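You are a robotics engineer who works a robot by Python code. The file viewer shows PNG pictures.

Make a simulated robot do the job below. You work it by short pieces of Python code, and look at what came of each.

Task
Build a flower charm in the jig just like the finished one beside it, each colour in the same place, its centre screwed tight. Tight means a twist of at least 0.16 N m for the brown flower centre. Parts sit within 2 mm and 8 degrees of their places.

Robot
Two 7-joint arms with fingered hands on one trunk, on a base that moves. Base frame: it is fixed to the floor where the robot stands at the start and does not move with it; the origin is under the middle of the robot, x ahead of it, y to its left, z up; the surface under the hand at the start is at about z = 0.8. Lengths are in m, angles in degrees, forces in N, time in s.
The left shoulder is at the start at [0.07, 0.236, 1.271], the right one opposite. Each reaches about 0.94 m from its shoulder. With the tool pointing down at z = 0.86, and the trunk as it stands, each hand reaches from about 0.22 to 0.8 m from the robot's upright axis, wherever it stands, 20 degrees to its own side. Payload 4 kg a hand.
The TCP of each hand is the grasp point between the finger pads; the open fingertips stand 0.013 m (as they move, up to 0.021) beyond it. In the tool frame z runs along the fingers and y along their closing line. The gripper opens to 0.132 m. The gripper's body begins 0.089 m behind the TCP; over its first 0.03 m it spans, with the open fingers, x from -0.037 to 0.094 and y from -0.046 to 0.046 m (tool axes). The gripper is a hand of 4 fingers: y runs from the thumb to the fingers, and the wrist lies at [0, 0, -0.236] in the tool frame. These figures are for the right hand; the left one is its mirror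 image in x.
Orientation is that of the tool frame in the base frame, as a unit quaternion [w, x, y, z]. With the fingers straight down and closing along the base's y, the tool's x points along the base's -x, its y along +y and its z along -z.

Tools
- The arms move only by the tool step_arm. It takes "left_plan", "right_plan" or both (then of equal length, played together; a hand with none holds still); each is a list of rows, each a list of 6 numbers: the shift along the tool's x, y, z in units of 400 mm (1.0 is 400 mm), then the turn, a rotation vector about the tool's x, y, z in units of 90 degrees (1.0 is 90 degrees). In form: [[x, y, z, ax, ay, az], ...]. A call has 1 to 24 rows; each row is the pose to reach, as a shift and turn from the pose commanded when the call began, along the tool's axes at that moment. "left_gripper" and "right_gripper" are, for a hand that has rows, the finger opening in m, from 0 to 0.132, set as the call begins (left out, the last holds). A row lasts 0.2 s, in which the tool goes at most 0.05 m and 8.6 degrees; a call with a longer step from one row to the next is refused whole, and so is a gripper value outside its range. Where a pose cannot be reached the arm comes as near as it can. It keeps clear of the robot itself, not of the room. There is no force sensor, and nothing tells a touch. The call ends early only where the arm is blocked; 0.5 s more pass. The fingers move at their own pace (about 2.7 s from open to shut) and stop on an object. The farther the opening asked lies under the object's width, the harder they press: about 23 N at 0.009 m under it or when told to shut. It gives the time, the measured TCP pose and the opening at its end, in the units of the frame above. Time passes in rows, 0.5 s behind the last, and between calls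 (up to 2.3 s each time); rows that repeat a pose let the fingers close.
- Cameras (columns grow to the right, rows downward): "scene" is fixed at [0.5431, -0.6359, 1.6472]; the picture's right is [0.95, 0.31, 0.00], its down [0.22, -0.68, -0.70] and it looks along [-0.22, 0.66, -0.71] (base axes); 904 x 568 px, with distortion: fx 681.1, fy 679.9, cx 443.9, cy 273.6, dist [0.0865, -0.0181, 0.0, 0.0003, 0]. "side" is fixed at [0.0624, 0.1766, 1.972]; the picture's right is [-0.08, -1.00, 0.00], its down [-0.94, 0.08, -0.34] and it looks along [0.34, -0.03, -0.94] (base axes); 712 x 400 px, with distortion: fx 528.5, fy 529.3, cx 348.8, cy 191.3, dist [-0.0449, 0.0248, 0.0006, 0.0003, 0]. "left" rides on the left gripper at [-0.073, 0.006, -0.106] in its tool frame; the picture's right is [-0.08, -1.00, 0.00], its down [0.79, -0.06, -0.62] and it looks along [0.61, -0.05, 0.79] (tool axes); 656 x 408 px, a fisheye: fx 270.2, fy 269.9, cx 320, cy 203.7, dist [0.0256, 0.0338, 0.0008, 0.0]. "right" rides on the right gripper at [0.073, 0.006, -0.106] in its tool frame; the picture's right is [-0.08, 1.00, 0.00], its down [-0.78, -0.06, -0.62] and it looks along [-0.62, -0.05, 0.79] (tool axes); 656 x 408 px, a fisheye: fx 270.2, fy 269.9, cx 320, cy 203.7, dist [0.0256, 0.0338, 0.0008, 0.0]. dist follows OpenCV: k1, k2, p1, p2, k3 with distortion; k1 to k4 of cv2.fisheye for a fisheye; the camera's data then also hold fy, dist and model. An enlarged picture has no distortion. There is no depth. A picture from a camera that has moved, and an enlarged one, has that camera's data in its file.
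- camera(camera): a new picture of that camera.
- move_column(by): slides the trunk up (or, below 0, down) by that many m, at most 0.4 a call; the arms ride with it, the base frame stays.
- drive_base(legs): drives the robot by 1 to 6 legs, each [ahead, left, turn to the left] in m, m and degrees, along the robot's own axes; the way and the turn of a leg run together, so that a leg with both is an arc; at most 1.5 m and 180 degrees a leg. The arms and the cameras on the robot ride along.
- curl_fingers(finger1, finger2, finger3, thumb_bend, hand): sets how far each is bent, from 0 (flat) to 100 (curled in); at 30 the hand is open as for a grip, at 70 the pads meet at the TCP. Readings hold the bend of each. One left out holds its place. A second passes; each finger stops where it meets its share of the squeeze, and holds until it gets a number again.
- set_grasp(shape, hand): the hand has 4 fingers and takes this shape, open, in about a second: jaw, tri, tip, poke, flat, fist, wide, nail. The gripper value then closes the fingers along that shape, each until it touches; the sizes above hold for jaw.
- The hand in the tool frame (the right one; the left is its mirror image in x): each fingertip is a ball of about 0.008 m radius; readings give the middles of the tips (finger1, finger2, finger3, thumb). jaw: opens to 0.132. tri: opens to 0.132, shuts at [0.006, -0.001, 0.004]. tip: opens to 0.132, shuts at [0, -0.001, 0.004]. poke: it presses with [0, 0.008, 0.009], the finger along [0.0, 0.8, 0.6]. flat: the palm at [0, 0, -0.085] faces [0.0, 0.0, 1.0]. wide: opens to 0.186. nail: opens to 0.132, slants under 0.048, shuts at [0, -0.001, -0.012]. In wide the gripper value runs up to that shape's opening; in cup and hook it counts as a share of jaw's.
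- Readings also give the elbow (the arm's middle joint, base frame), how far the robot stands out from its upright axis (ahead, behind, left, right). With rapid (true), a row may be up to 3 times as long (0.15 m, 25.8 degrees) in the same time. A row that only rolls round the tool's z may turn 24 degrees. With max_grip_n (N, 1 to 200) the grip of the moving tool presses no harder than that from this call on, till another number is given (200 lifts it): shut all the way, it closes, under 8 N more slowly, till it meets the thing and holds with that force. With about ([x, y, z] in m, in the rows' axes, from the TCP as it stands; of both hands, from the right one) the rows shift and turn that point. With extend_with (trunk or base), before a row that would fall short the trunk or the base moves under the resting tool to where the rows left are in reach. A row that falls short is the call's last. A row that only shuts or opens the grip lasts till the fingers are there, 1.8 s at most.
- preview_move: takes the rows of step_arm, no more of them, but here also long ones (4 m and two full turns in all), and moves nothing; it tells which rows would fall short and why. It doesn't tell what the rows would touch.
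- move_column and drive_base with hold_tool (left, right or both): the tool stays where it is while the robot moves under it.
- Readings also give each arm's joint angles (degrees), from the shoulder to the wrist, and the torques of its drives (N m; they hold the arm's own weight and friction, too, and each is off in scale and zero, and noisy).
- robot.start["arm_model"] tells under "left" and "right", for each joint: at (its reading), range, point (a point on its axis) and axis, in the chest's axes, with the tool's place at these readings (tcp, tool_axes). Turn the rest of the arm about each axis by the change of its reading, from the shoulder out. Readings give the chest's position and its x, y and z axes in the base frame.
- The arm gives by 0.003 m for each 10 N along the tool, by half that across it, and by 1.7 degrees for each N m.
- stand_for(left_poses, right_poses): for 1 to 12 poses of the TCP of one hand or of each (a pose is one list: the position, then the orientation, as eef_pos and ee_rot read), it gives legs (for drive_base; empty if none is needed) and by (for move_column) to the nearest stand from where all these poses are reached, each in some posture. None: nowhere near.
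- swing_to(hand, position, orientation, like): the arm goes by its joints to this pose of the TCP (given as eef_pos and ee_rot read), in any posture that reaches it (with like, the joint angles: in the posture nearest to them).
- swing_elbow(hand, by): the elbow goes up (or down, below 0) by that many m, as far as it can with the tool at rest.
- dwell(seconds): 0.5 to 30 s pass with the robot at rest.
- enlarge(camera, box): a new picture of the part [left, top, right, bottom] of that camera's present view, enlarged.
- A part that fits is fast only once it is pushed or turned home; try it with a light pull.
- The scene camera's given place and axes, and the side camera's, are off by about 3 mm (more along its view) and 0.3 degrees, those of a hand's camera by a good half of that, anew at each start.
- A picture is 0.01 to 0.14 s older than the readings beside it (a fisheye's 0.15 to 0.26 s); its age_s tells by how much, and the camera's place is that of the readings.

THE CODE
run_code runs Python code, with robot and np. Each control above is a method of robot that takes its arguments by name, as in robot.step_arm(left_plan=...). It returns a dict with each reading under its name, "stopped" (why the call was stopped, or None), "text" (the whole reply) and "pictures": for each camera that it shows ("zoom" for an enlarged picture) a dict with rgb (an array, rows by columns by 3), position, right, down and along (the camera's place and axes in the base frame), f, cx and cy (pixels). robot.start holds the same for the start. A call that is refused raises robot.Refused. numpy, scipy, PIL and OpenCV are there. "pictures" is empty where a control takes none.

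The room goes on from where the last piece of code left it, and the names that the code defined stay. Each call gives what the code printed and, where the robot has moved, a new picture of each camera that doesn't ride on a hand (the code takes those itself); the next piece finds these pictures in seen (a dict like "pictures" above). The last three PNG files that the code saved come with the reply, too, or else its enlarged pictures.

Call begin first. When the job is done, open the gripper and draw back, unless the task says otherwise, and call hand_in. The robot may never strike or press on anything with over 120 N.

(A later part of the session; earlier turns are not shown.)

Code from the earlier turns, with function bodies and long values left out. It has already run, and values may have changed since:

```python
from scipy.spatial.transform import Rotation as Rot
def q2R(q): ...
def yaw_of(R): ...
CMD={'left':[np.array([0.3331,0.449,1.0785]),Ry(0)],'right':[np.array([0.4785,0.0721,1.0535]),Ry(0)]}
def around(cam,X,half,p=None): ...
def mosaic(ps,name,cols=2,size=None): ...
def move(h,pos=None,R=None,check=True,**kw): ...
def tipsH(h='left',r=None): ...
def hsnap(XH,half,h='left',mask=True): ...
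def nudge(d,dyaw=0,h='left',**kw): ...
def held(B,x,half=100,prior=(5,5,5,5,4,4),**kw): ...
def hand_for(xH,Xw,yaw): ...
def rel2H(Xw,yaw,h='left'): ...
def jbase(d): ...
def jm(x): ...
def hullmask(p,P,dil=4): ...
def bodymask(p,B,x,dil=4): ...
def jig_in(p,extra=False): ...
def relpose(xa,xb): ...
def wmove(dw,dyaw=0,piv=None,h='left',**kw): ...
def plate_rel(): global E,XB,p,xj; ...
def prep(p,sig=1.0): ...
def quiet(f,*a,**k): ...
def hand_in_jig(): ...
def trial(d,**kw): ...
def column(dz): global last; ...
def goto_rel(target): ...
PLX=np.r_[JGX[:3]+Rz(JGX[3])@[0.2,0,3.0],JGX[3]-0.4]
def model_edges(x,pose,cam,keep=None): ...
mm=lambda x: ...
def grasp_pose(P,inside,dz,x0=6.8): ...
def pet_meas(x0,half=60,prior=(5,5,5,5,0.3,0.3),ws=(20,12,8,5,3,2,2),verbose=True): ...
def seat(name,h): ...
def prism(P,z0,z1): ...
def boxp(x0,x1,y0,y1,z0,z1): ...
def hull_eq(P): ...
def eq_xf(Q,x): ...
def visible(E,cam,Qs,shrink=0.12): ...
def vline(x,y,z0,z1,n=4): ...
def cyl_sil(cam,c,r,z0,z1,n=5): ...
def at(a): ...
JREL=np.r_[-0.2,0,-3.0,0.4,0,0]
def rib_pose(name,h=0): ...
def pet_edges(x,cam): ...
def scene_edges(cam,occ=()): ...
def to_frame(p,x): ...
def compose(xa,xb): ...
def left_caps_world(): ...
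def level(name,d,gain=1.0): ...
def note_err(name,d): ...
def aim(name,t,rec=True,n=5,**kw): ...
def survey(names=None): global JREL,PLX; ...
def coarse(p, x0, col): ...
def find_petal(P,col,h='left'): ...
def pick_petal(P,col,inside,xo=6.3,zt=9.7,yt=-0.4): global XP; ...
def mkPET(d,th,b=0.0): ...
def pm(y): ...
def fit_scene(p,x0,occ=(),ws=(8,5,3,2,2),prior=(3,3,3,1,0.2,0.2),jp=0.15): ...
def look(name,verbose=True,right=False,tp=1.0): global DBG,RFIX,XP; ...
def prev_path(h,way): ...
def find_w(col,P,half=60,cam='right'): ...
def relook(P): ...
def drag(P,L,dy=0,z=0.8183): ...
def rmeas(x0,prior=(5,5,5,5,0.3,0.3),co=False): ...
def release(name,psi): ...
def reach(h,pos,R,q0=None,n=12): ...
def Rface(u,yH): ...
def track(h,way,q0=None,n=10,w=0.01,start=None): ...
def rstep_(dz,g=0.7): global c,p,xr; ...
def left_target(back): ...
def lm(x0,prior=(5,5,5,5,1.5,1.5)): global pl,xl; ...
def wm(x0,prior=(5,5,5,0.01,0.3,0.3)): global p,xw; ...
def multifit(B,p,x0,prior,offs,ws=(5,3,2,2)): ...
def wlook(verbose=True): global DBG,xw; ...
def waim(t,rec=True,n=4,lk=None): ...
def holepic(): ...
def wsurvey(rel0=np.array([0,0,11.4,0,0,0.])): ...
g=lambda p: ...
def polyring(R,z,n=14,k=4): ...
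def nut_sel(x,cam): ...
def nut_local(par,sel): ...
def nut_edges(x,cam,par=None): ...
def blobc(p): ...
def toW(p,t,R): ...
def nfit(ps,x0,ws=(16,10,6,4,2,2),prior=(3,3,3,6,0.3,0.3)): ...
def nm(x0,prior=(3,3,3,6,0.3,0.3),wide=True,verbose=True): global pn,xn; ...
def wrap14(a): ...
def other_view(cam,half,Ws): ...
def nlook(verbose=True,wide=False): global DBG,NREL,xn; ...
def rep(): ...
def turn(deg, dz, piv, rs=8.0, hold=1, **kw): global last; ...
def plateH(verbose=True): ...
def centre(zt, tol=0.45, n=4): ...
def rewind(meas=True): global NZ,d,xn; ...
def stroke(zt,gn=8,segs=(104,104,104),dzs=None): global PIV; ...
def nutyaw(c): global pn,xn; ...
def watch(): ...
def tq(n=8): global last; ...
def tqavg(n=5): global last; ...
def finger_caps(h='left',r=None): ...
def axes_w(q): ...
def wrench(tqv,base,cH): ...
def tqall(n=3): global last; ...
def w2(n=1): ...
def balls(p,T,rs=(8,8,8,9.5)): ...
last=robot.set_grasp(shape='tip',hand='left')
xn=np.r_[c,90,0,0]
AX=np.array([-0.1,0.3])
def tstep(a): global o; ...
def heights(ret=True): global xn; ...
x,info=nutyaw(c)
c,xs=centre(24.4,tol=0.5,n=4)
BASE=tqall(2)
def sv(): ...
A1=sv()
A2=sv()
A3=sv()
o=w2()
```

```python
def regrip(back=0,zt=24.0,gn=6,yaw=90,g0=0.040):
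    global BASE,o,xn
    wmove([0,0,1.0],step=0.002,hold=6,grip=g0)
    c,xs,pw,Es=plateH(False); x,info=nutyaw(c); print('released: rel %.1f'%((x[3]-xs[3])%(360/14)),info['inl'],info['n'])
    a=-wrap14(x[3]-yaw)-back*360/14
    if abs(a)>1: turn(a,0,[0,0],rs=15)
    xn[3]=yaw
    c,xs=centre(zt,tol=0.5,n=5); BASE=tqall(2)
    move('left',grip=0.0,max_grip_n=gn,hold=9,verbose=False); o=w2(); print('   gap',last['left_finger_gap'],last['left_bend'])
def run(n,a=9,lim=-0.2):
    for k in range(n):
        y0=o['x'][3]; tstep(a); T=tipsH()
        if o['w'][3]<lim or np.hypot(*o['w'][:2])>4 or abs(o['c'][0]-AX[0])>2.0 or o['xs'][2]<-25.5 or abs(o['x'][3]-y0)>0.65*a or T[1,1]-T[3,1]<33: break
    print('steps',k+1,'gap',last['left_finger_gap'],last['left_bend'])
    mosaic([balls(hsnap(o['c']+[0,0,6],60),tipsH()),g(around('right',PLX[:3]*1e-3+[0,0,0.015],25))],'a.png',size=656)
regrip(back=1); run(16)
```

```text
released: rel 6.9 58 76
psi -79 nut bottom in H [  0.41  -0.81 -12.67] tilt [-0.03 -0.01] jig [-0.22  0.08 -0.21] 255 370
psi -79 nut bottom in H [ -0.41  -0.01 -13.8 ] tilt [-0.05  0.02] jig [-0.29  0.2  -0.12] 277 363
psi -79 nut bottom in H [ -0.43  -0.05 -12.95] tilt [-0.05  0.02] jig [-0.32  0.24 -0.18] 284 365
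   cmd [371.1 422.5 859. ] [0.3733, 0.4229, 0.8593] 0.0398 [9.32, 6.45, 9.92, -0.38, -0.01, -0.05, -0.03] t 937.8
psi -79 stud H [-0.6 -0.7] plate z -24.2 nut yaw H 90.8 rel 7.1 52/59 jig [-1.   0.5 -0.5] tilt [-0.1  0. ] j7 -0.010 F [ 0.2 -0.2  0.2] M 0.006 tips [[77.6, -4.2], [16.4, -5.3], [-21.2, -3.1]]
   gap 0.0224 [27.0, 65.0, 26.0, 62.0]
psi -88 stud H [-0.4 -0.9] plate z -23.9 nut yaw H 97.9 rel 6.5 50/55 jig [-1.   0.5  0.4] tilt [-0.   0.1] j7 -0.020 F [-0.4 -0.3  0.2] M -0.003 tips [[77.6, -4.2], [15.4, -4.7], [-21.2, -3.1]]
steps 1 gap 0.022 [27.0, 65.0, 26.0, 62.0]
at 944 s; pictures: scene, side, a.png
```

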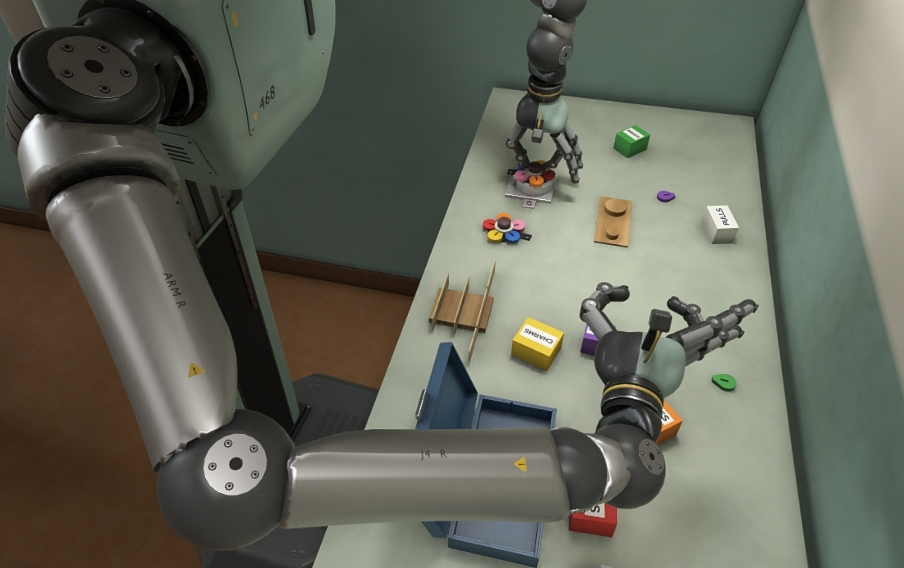

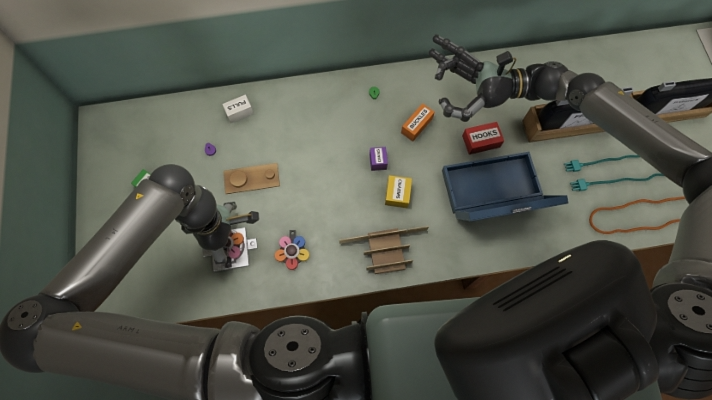

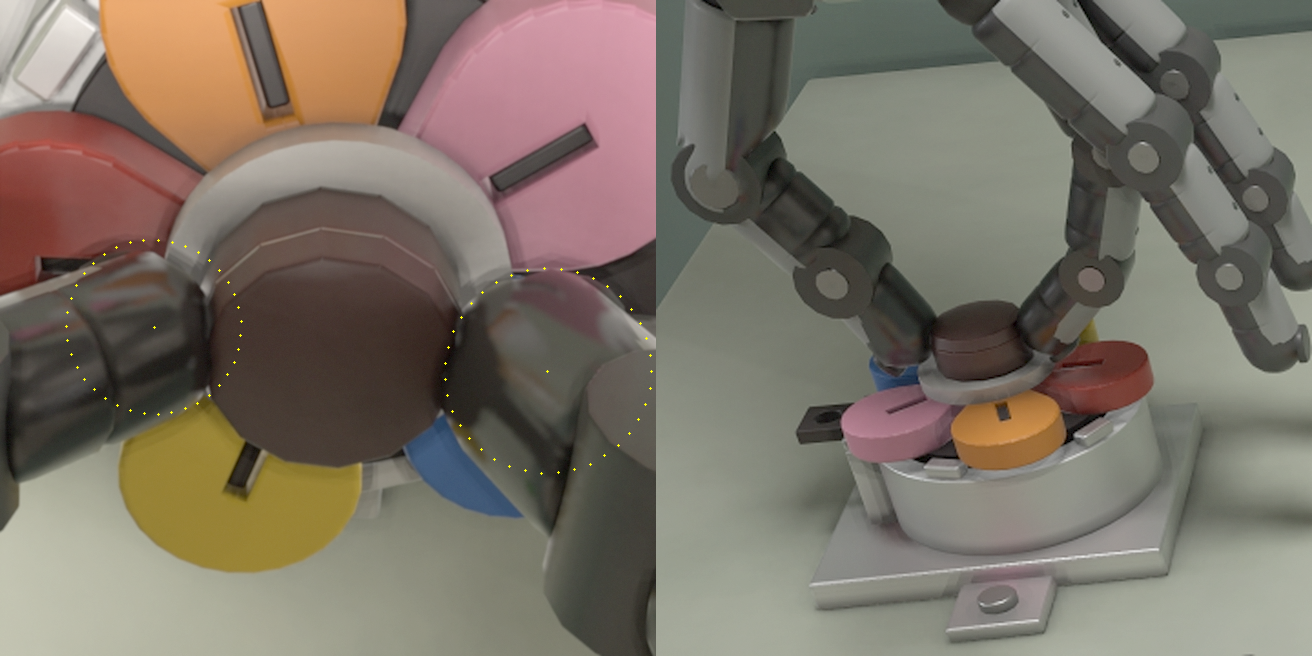

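```python
def w2(n=1):
    t0=last['left_joint torques'][6]
    c,xs,pw,Es=plateH(False); x,info=nutyaw(c); t=tqall(n); w=wrench(t,BASE,c); T=tipsH()
    er=Rot.from_matrix(q2R(last['left_ee_rot'])@CMD['left'][1].T).as_rotvec(degrees=True)
    print('psi %.0f'%yaw_of(CMD['left'][1]),'stud',np.round(c[:2],1),'z %.1f'%xs[2],'yawH %.1f'%x[3],'rel %.1f'%((x[3]-xs[3])%(360/14)),'%d/%d'%(info['inl'],info['n']),'jig',np.round(JREL[[0,1,3]]+xs[6:],1),'j7 first %.2f mean %.3f'%(t0,t[6]),'F',np.round(w[:3],1),'M %.3f'%w[3],'tips',np.round(T[[1,3],1:],1).tolist(),'gap',last['left_finger_gap'])
    return dict(c=c,xs=xs,x=x,w=w,pw=pw,Es=Es,t=t)
ims=[]
for k in range(4):
    turn(7,-0.02,0.7*(o['c'][:2]-[-0.3,0.6]),hold=0); o=w2(); ims.append(g(hsnap(o['c']+[0,0,6],55)))
mosaic(ims,'a.png',size=656)
```

```text
psi -95 stud [ 0.1 -1. ] z -24.9 yawH 106.2 rel 6.6 45/49 jig [-1.   0.5 -0.6] j7 first -0.06 mean -0.010 F [-0.1 -0.3 -5.2] M 0.007 tips [[12.9, -4.0], [-18.0, -2.6]] gap 0.0184
psi -102 stud [-0.4 -1. ] z -24.5 yawH 112.7 rel 8.6 46/49 jig [-0.9  0.4 -0.8] j7 first -0.05 mean -0.035 F [ 1.1 -1.5 -1.9] M -0.020 tips [[12.9, -4.0], [-18.2, -1.4]] gap 0.0182
psi -109 stud [ 0.2 -1. ] z -24.7 yawH 118.0 rel 7.8 45/52 jig [-0.8  0.5  0.3] j7 first -0.08 mean -0.055 F [ 1.2 -0.4 -3.1] M -0.039 tips [[12.9, -4.0], [-18.2, -1.4]] gap 0.0182
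psi -116 stud [-0.4 -1. ] z -25.1 yawH 126.5 rel 7.6 46/50 jig [-0.9  0.5  0.2] j7 first -0.02 mean 0.010 F [ 0.6 -1.3 -2.6] M 0.026 tips [[12.9, -4.0], [-18.2, -1.4]] gap 0.0183
at 948 s; pictures: scene, side, a.png
```

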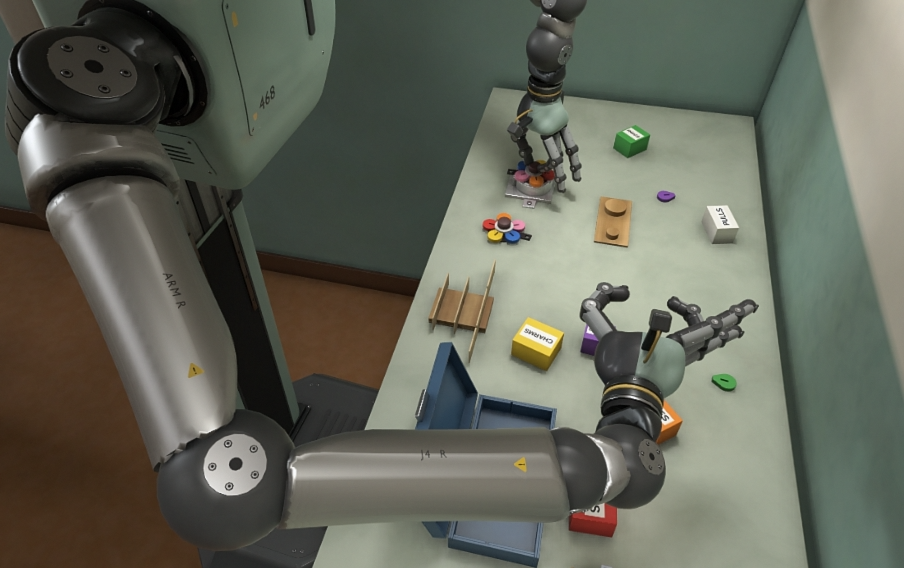

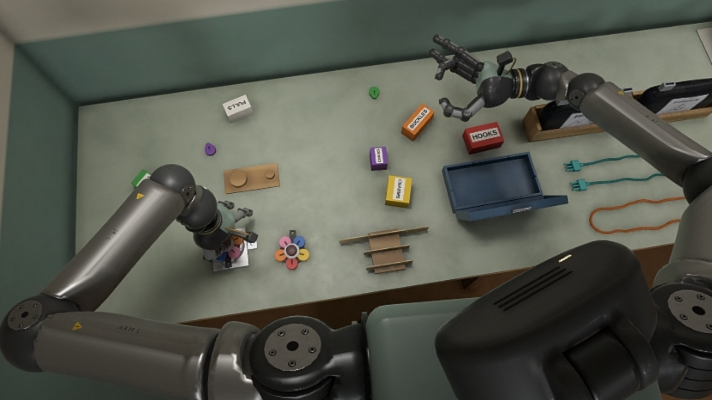

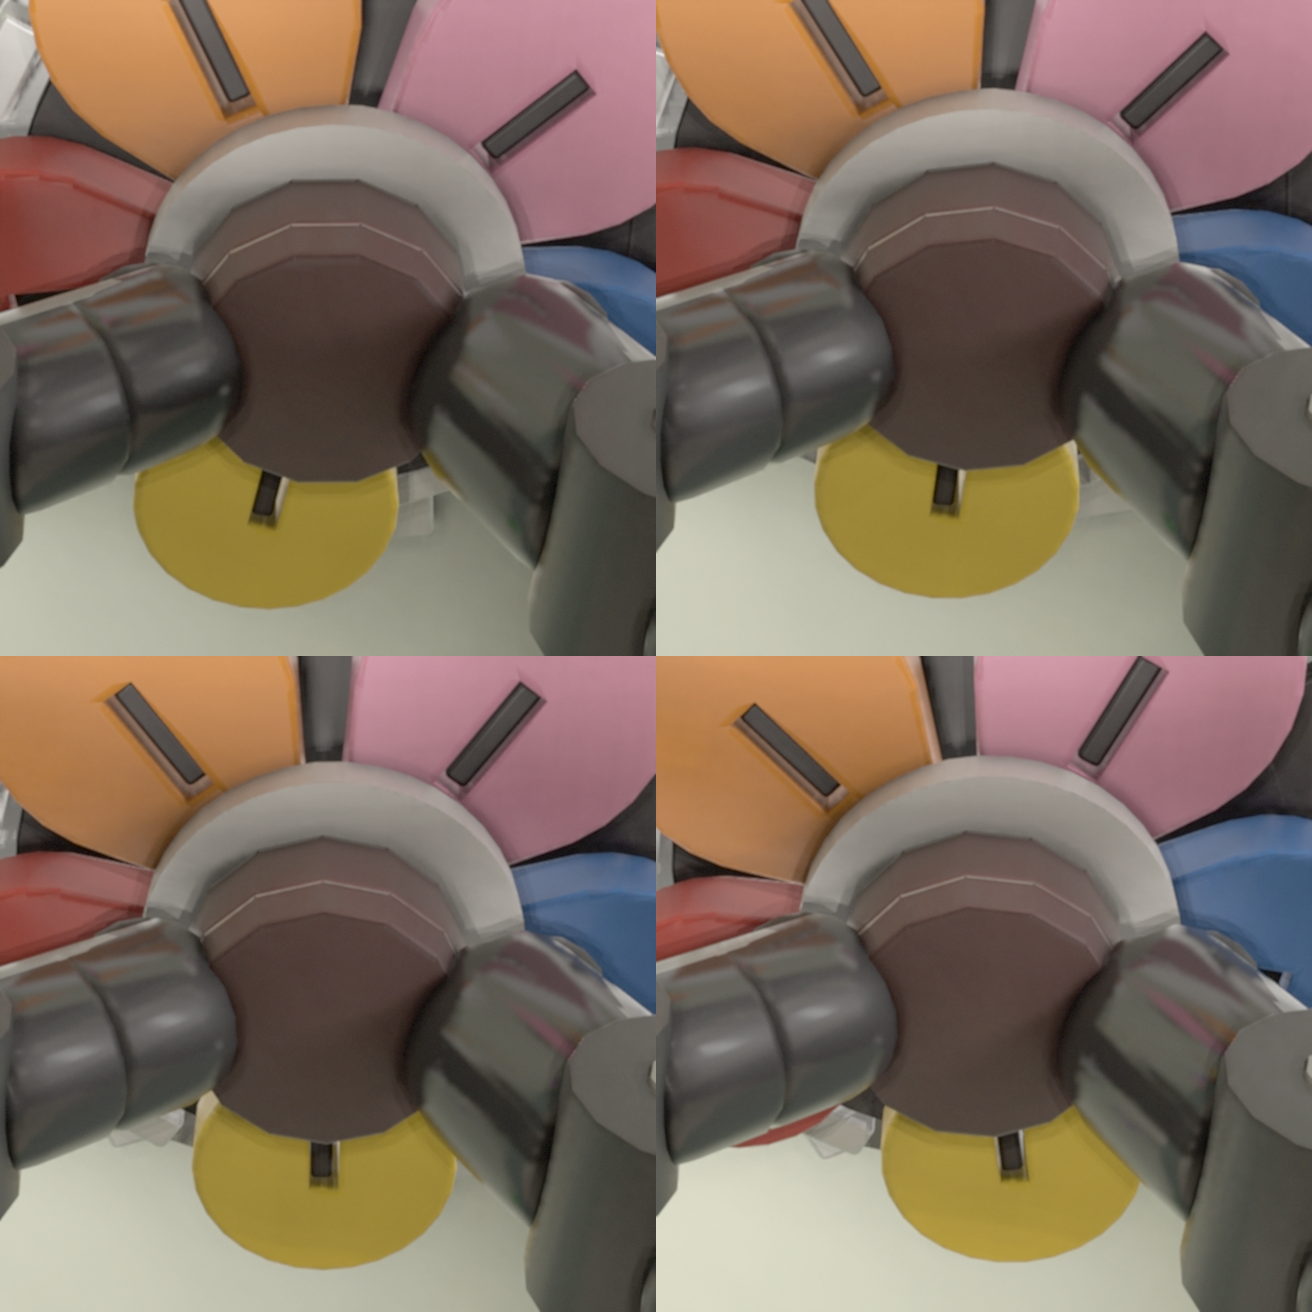

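```python
wmove([0,0,1.0],step=0.002,hold=6,grip=0.042)
wmove([0,0,18],step=0.006,hold=0)
last=robot.set_grasp(shape='nail',hand='left')
move('left',grip=0.036,hold=8,verbose=False); print(np.round(tipsH(),1).tolist())
turn(-(285-yaw_of(CMD['left'][1])%360),0,[0,0],rs=15)
c,xs,pw,Es=plateH(); xn=np.r_[c,90,0,0]; x,info=nutyaw(c); print('nut',np.round(x,1),info['inl'],info['n'],'rel',(x[3]-xs[3])%(360/14))
turn(-wrap14(x[3]-90),0,[0,0]); xn[3]=90
AX=np.array([-0.1,-0.3])
c,xs,pw,Es=plateH(); nudge([c[0]-AX[0],c[1]-AX[1],xs[2]+18],step=0.006,hold=2)
c,xs=centre(10.5,tol=0.5,n=5); BASE=tqall(3); print(BASE)
i0=[g(hsnap(c+[0,0,6],75)),g(around('scene',PLX[:3]*1e-3+[0.004,0.005,0.012],20))]
move('left',grip=0.0,max_grip_n=6,hold=9,verbose=False); xn=np.r_[c,90,0,0]; o=w2()
mosaic(i0+[g(hsnap(c+[0,0,6],75)),g(around('scene',PLX[:3]*1e-3+[0.004,0.005,0.012],20))],'a.png',size=656)
```

```text
[[23.0, 102.0, 12.7], [-0.6, 26.7, 11.1], [-22.1, 98.3, 8.1], [-0.0, -28.7, 12.8]]
psi -75 nut bottom in H [ -0.83   0.77 -31.67] tilt [-0.03  0.1 ] jig [-1.21  0.39  0.59] 367 466
nut [ -0.9   0.7 -31.6  90.5   0.    0. ] 69 80 rel 6.879864873535375
psi -75 nut bottom in H [ -1.21   0.67 -31.59] tilt [-0.04  0.02] jig [-1.26  0.35  0.53] 361 464
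psi -75 nut bottom in H [-0.01 -0.6  -6.06] tilt [-0.05 -0.01] jig [-1.28  0.6   0.51] 309 383
psi -75 nut bottom in H [-0.24 -0.86  1.33] tilt [-0.05 -0.03] jig [-1.25  0.62  0.44] 269 361
psi -75 nut bottom in H [-0.14 -0.75  1.25] tilt [-0.04 -0.03] jig [-1.22  0.63  0.41] 262 360
   cmd [371.  423.  846.2] [0.3727, 0.4238, 0.8446] 0.0358 [9.65, 7.49, 9.92, -0.09, -0.04, -0.05, 0.0] t 961.7
[ 9.605   7.2275  9.915  -0.1875 -0.0325 -0.0575 -0.005 ]
psi -75 stud [-0.2 -1.1] z -10.3 yawH 84.2 rel 6.3 52/55 jig [-1.3  0.6  0.5] j7 first -0.01 mean -0.020 F [-0.  -1.  -0.4] M -0.015 tips [[16.3, 10.6], [-20.8, 13.0]] gap 0.0187
at 967 s; pictures: scene, side, a.png
```

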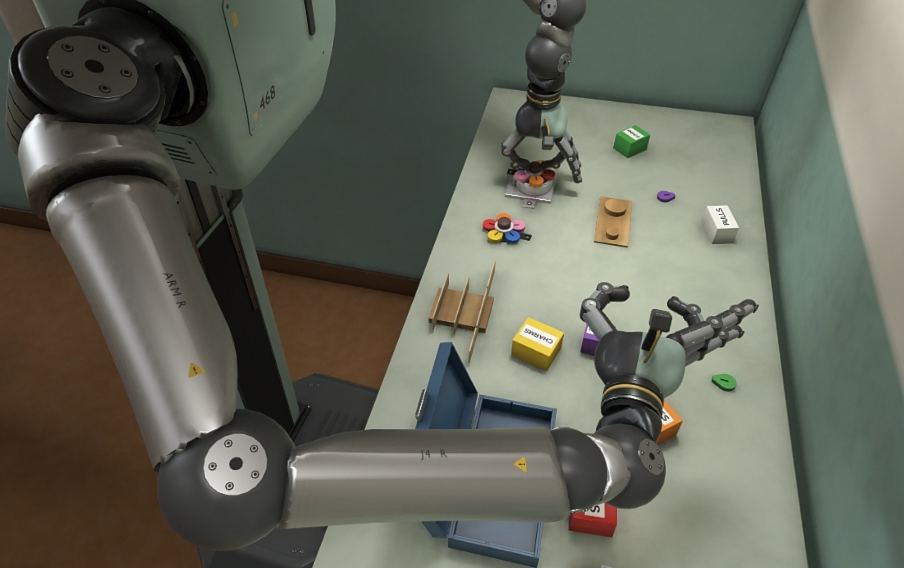

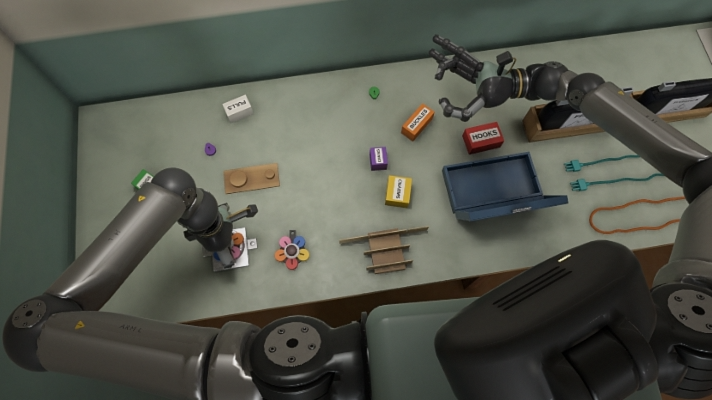

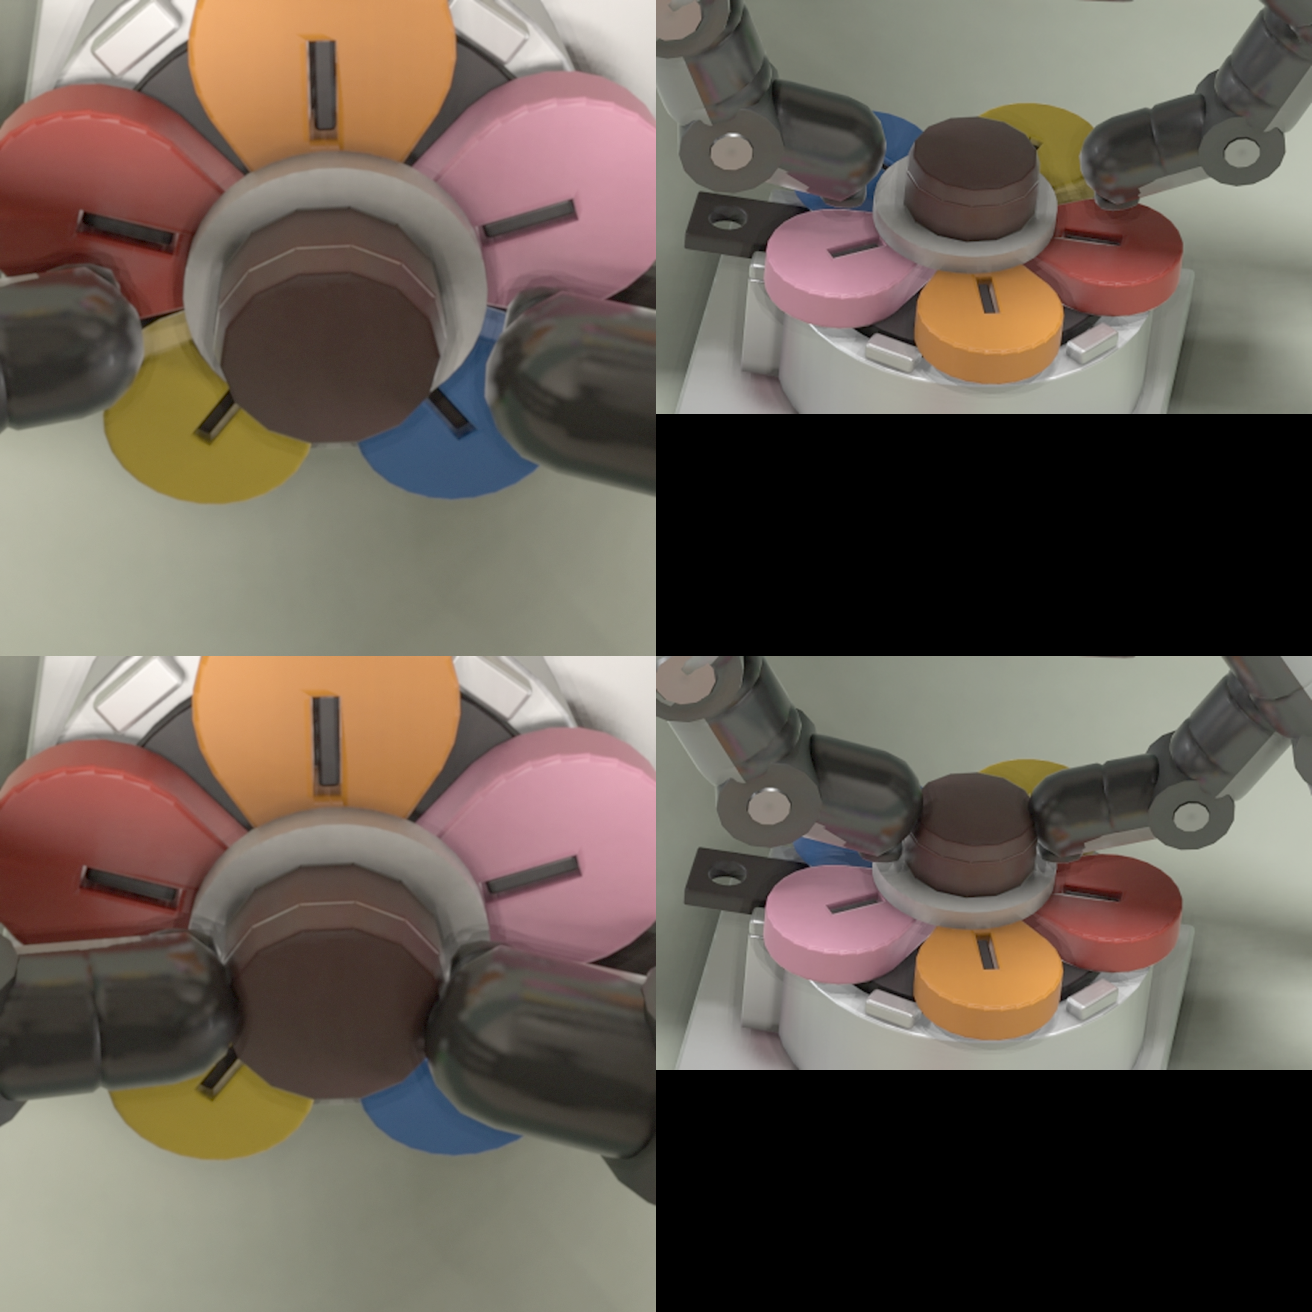

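```python
ims=[]
for gn in (11,16,21):
    move('left',grip=0.0,max_grip_n=gn,hold=5,verbose=False); o=w2(2)
    ims=[g(hsnap(o['c']+[0,0,6],75)),g(around('scene',PLX[:3]*1e-3+[0.004,0.005,0.012],20))]+ims[:2]
    if o['xs'][2]<-11.8 or abs(o['c'][0]-AX[0])>1.5: break
mosaic(ims,'a.png',size=656)
```

```text
psi -75 stud [-0.2 -1.1] z -10.3 yawH 85.1 rel 7.2 53/58 jig [-1.4  0.6  0.6] j7 first -0.02 mean -0.027 F [ 0.  -0.9 -0.4] M -0.022 tips [[16.3, 10.6], [-20.8, 13.0]] gap 0.018
psi -75 stud [-0.2 -0.9] z -10.5 yawH 86.1 rel 8.3 51/58 jig [-1.4  0.6  0.6] j7 first -0.02 mean -0.030 F [ 0.1 -0.3 -0.9] M -0.025 tips [[16.3, 10.6], [-20.1, 13.5]] gap 0.0174
psi -75 stud [-0.2 -0.9] z -10.6 yawH 84.2 rel 6.4 51/55 jig [-1.4  0.6  0.6] j7 first -0.06 mean -0.053 F [ 0.1 -0.2 -1.5] M -0.048 tips [[16.3, 10.6], [-20.4, 12.2]] gap 0.017
at 973 s; pictures: scene, side, a.png
```

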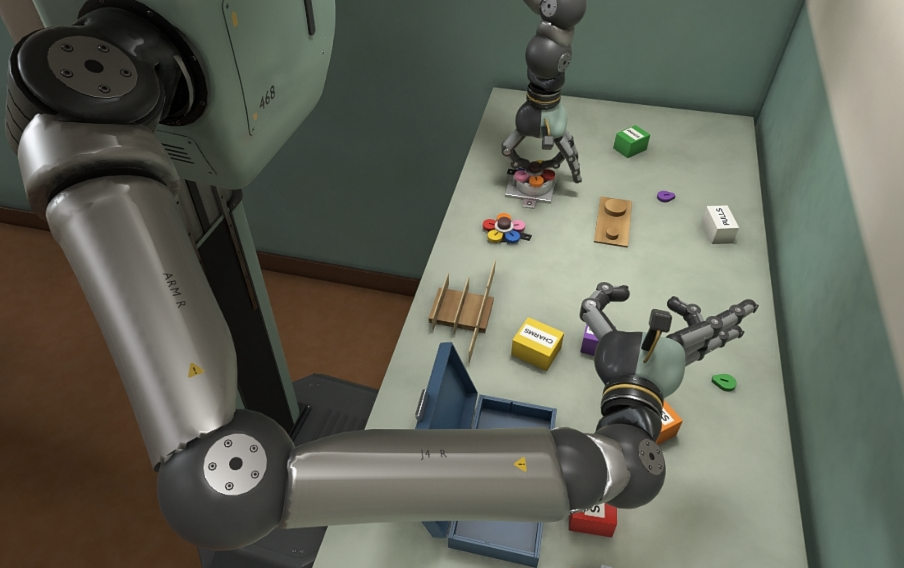

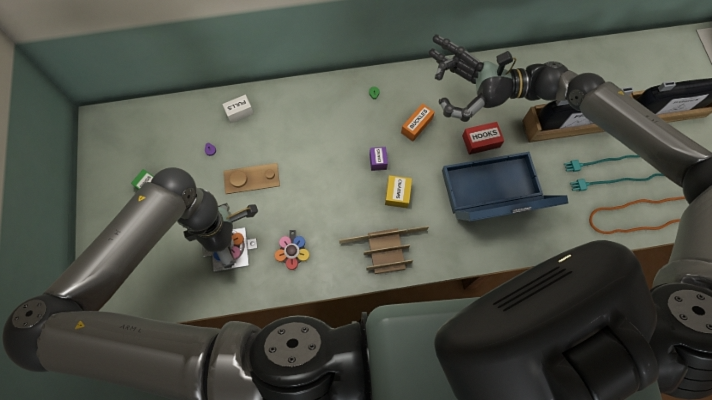

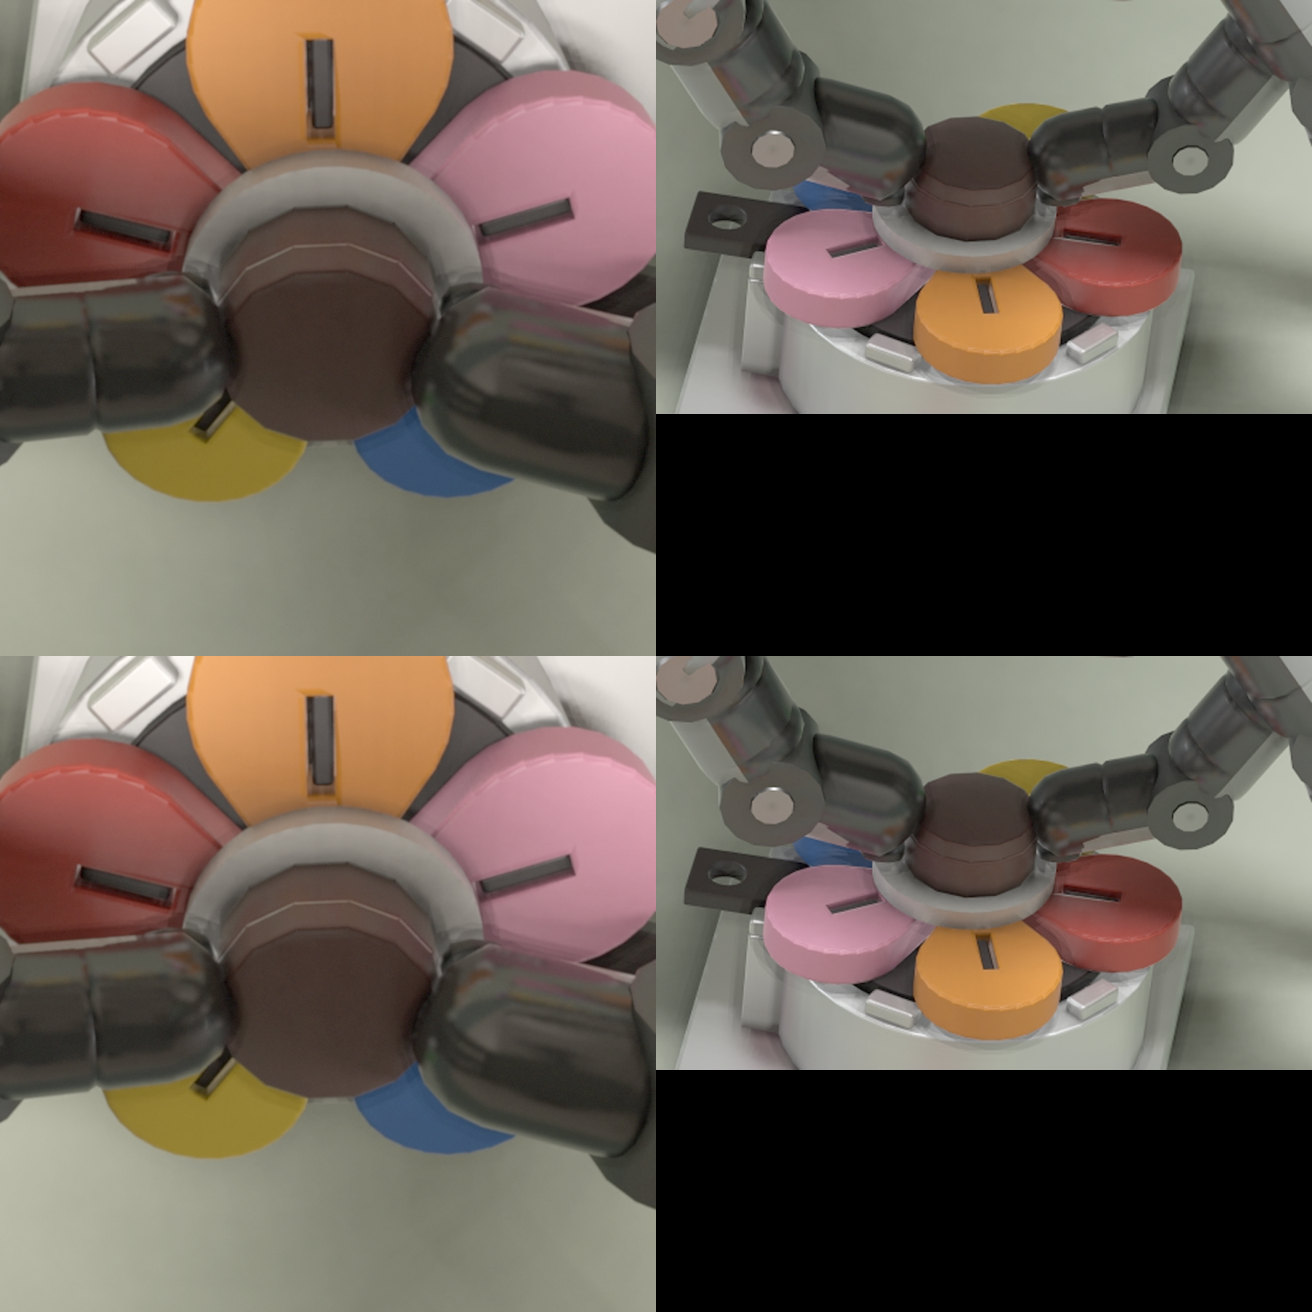

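```python
def run2(n,a=5,lim=-0.23,zmin=-12.0):
    global o
    for k in range(n):
        y0=o['x'][3]; turn(a,-0.015,0.7*(o['c'][:2]-[-0.3,0.6]),hold=1); o=w2(2); T=tipsH()
        if o['w'][3]<lim or np.hypot(*o['w'][:2])>5 or abs(o['c'][0]-AX[0])>2.0 or o['xs'][2]<zmin or T[1,1]-T[3,1]<32: break
    mosaic([g(hsnap(o['c']+[0,0,6],75)),g(around('scene',PLX[:3]*1e-3+[0.004,0.005,0.012],20))],'a.png',size=656)
run2(5)
```

```text
psi -80 stud [-0.2 -0.8] z -10.7 yawH 85.2 rel 4.4 54/59 jig [-1.3  0.5  0.8] j7 first -0.19 mean -0.163 F [-0.6 -2.2 -0.3] M -0.158 tips [[16.3, 10.6], [-20.4, 12.2]] gap 0.0168
psi -85 stud [-0.2 -0.7] z -10.9 yawH 84.7 rel 24.7 49/55 jig [-1.5  0.6  0.7] j7 first -0.21 mean -0.197 F [-0.7 -2.1 -1.2] M -0.192 tips [[16.3, 10.6], [-20.4, 12.2]] gap 0.0164
psi -90 stud [-0.1 -0.6] z -10.9 yawH 85.7 rel 20.1 52/60 jig [-1.4  0.7  0.5] j7 first -0.17 mean -0.190 F [-0.2 -2.9 -0.7] M -0.185 tips [[16.3, 10.6], [-20.4, 12.2]] gap 0.0163
psi -95 stud [-0.  -0.7] z -11.0 yawH 86.2 rel 15.8 49/58 jig [-1.5  0.8  0.7] j7 first -0.19 mean -0.187 F [ 0.  -3.1 -0.3] M -0.182 tips [[16.3, 10.6], [-20.4, 12.2]] gap 0.0163
psi -100 stud [ 0.2 -0.7] z -10.9 yawH 89.1 rel 14.0 45/59 jig [-1.3  0.6  0.8] j7 first -0.28 mean -0.247 F [ 1.4 -2.3 -0.7] M -0.242 tips [[16.3, 10.6], [-20.4, 12.2]] gap 0.0163
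at 981 s; pictures: scene, side, a.png
```

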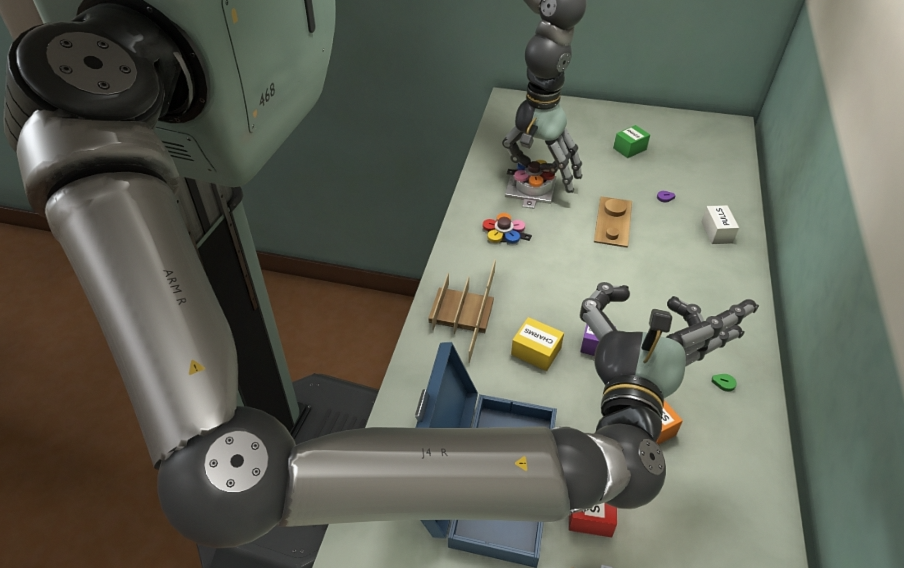

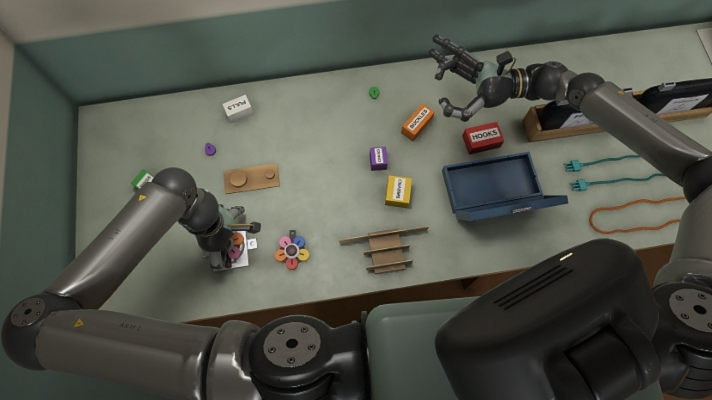

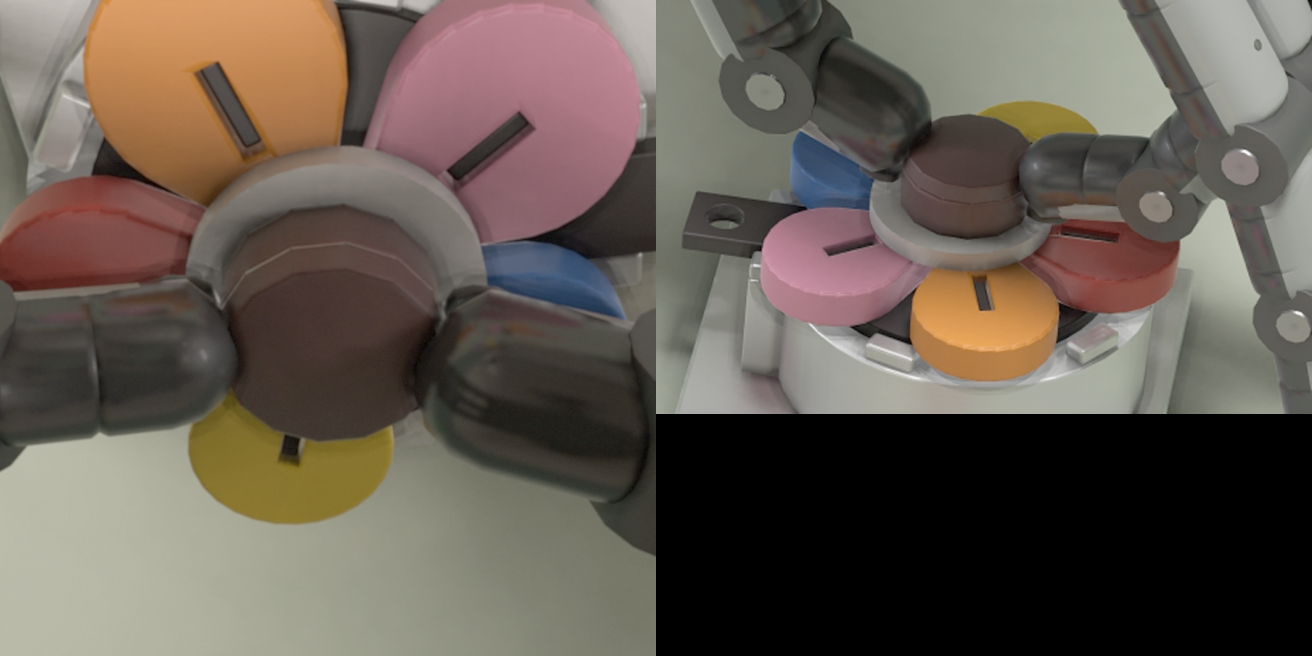

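```python
print(last['left_joint angles'],last['left_eef_pos'],CMD['left'][0])
wmove([1.5,-0.4,-0.5],step=0.0008,hold=2); o=w2(2)
run2(2,lim=-0.275)
```

```text
[54.2, 79.1, -79.6, 113.5, -69.1, -16.0, 111.8] [0.3716, 0.4234, 0.8466] [0.3711 0.4226 0.8461]
psi -100 stud [ 0.1 -0.9] z -10.9 yawH 86.9 rel 10.4 51/59 jig [-1.2  0.5  1. ] j7 first -0.22 mean -0.183 F [ 1.8  0.4 -3.6] M -0.180 tips [[16.3, 10.6], [-20.4, 12.2]] gap 0.0165
psi -105 stud [-0.1 -1. ] z -10.9 yawH 88.0 rel 7.0 54/58 jig [-0.8  0.2  1.3] j7 first -0.18 mean -0.217 F [ 1.7  0.3 -3.7] M -0.213 tips [[16.3, 10.6], [-20.4, 12.2]] gap 0.0172
psi -110 stud [-0.1 -1.1] z -10.9 yawH 88.3 rel 5.0 53/59 jig [-0.8  0.3  1.1] j7 first -0.29 mean -0.240 F [ 1.3  0.4 -1.2] M -0.236 tips [[16.3, 10.6], [-20.4, 12.2]] gap 0.0172
at 987 s; pictures: scene, side, a.png
```

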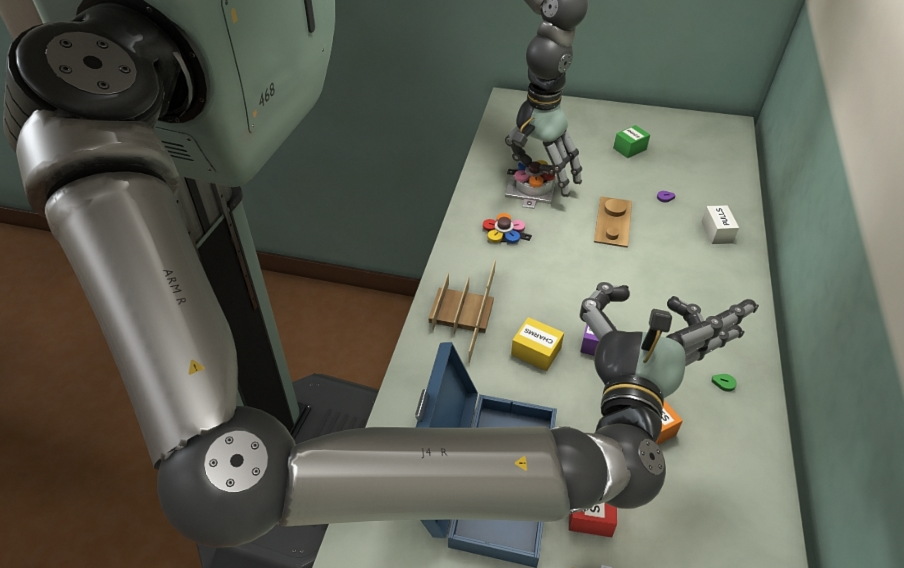

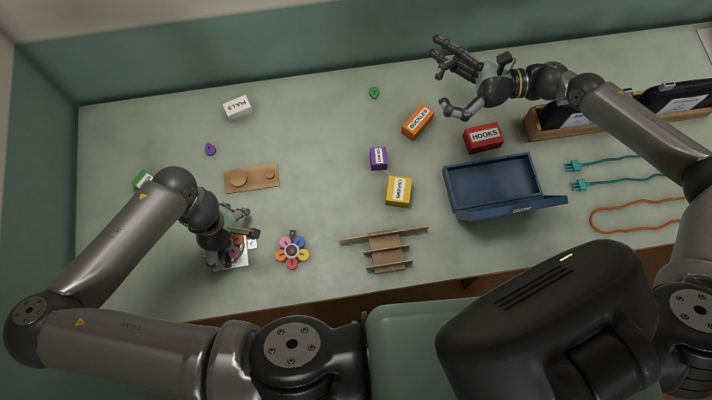

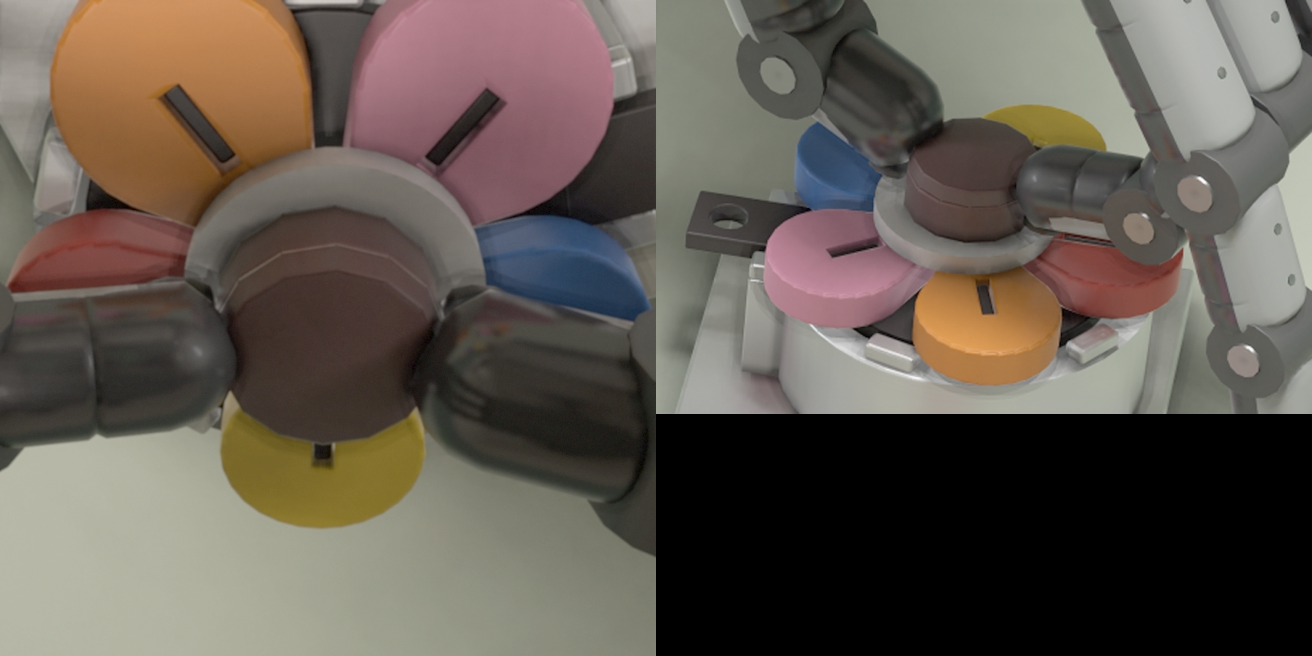

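```python
o=w2(2)
```

```text
psi -110 stud [-0.1 -1.2] z -11.1 yawH 91.5 rel 5.7 48/58 jig [-0.8  0.3  1.2] j7 first -0.23 mean -0.210 F [ 1.4  0.2 -0.9] M -0.207 tips [[16.3, 10.6], [-20.4, 12.2]] gap 0.0172
at 988 s; pictures: scene, side, 2071_zoom.png, 2072_zoom.png
```

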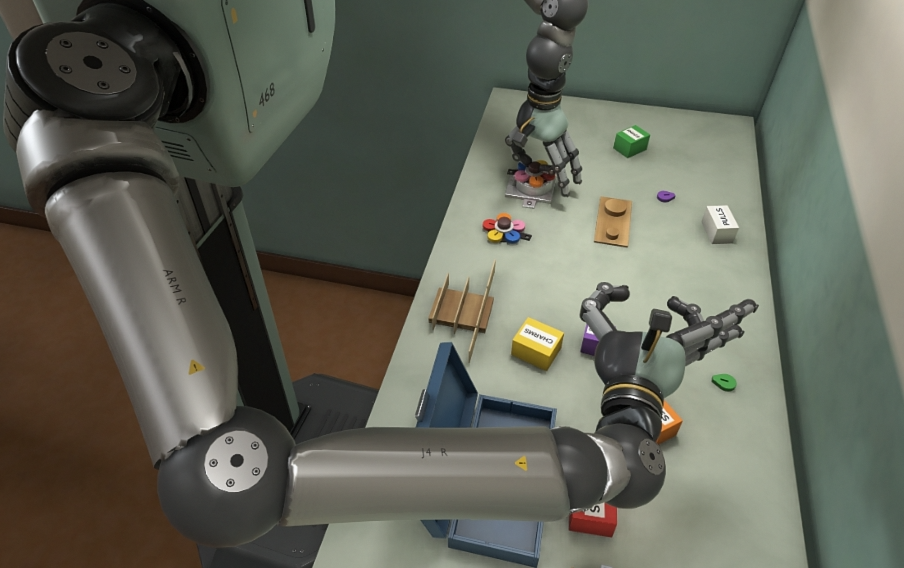

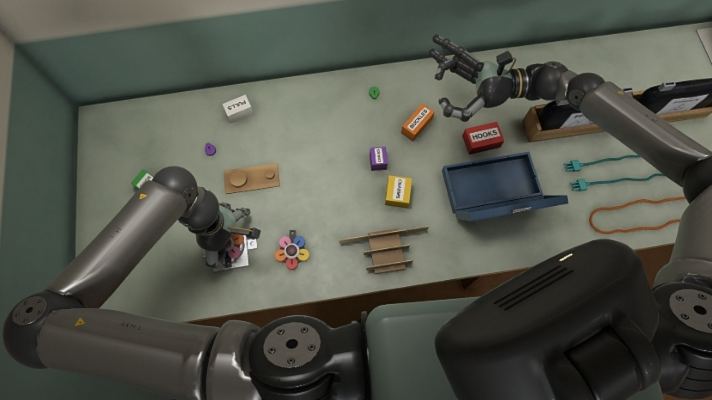

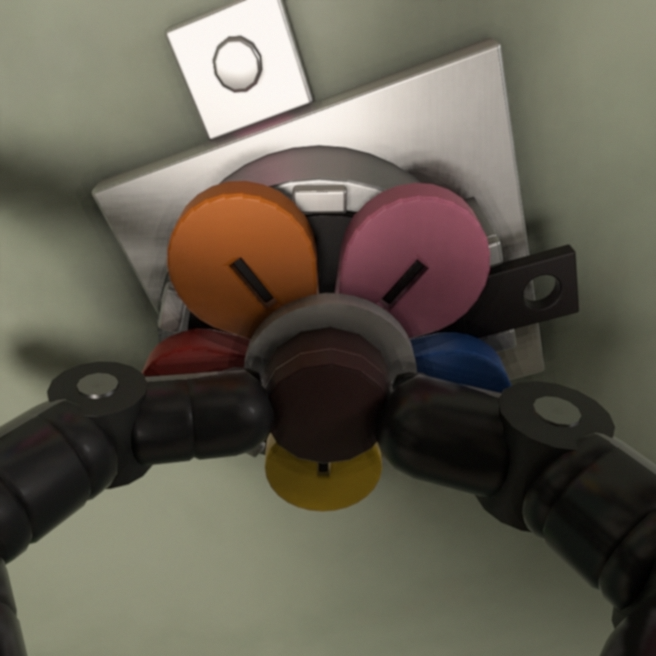

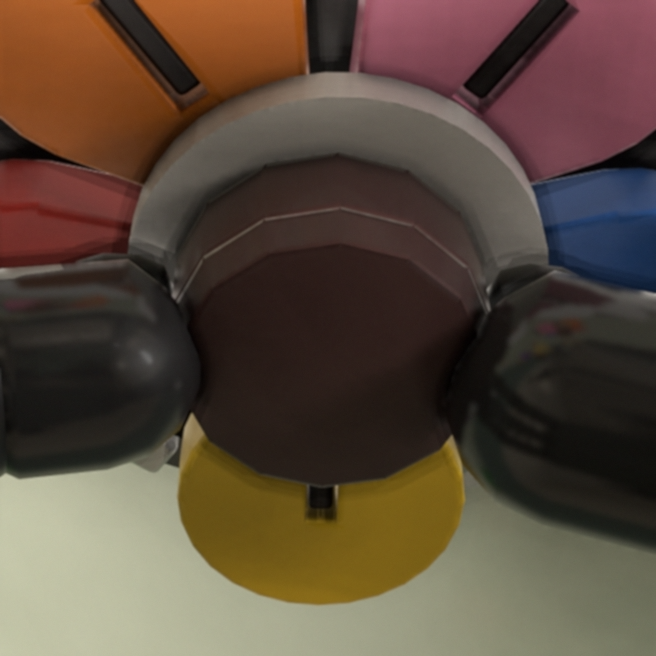

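```python
run2(1,a=5,lim=-0.28)
er=Rot.from_matrix(q2R(last['left_ee_rot'])@CMD['left'][1].T).as_rotvec(degrees=True); print('rot err',np.round(er,2))
print('BASE',np.round(BASE,3))
```

```text
psi -115 stud [-0.5 -1.4] z -10.9 yawH 94.5 rel 5.1 48/58 jig [-0.7  0.5  0.9] j7 first -0.23 mean -0.227 F [ 0.4  1.3 -3.3] M -0.222 tips [[16.3, 10.6], [-20.4, 12.2]] gap 0.0171
rot err [ 0.28 -0.23  0.28]
BASE [ 9.605  7.228  9.915 -0.188 -0.032 -0.058 -0.005]
at 989 s; pictures: scene, side, a.png
```

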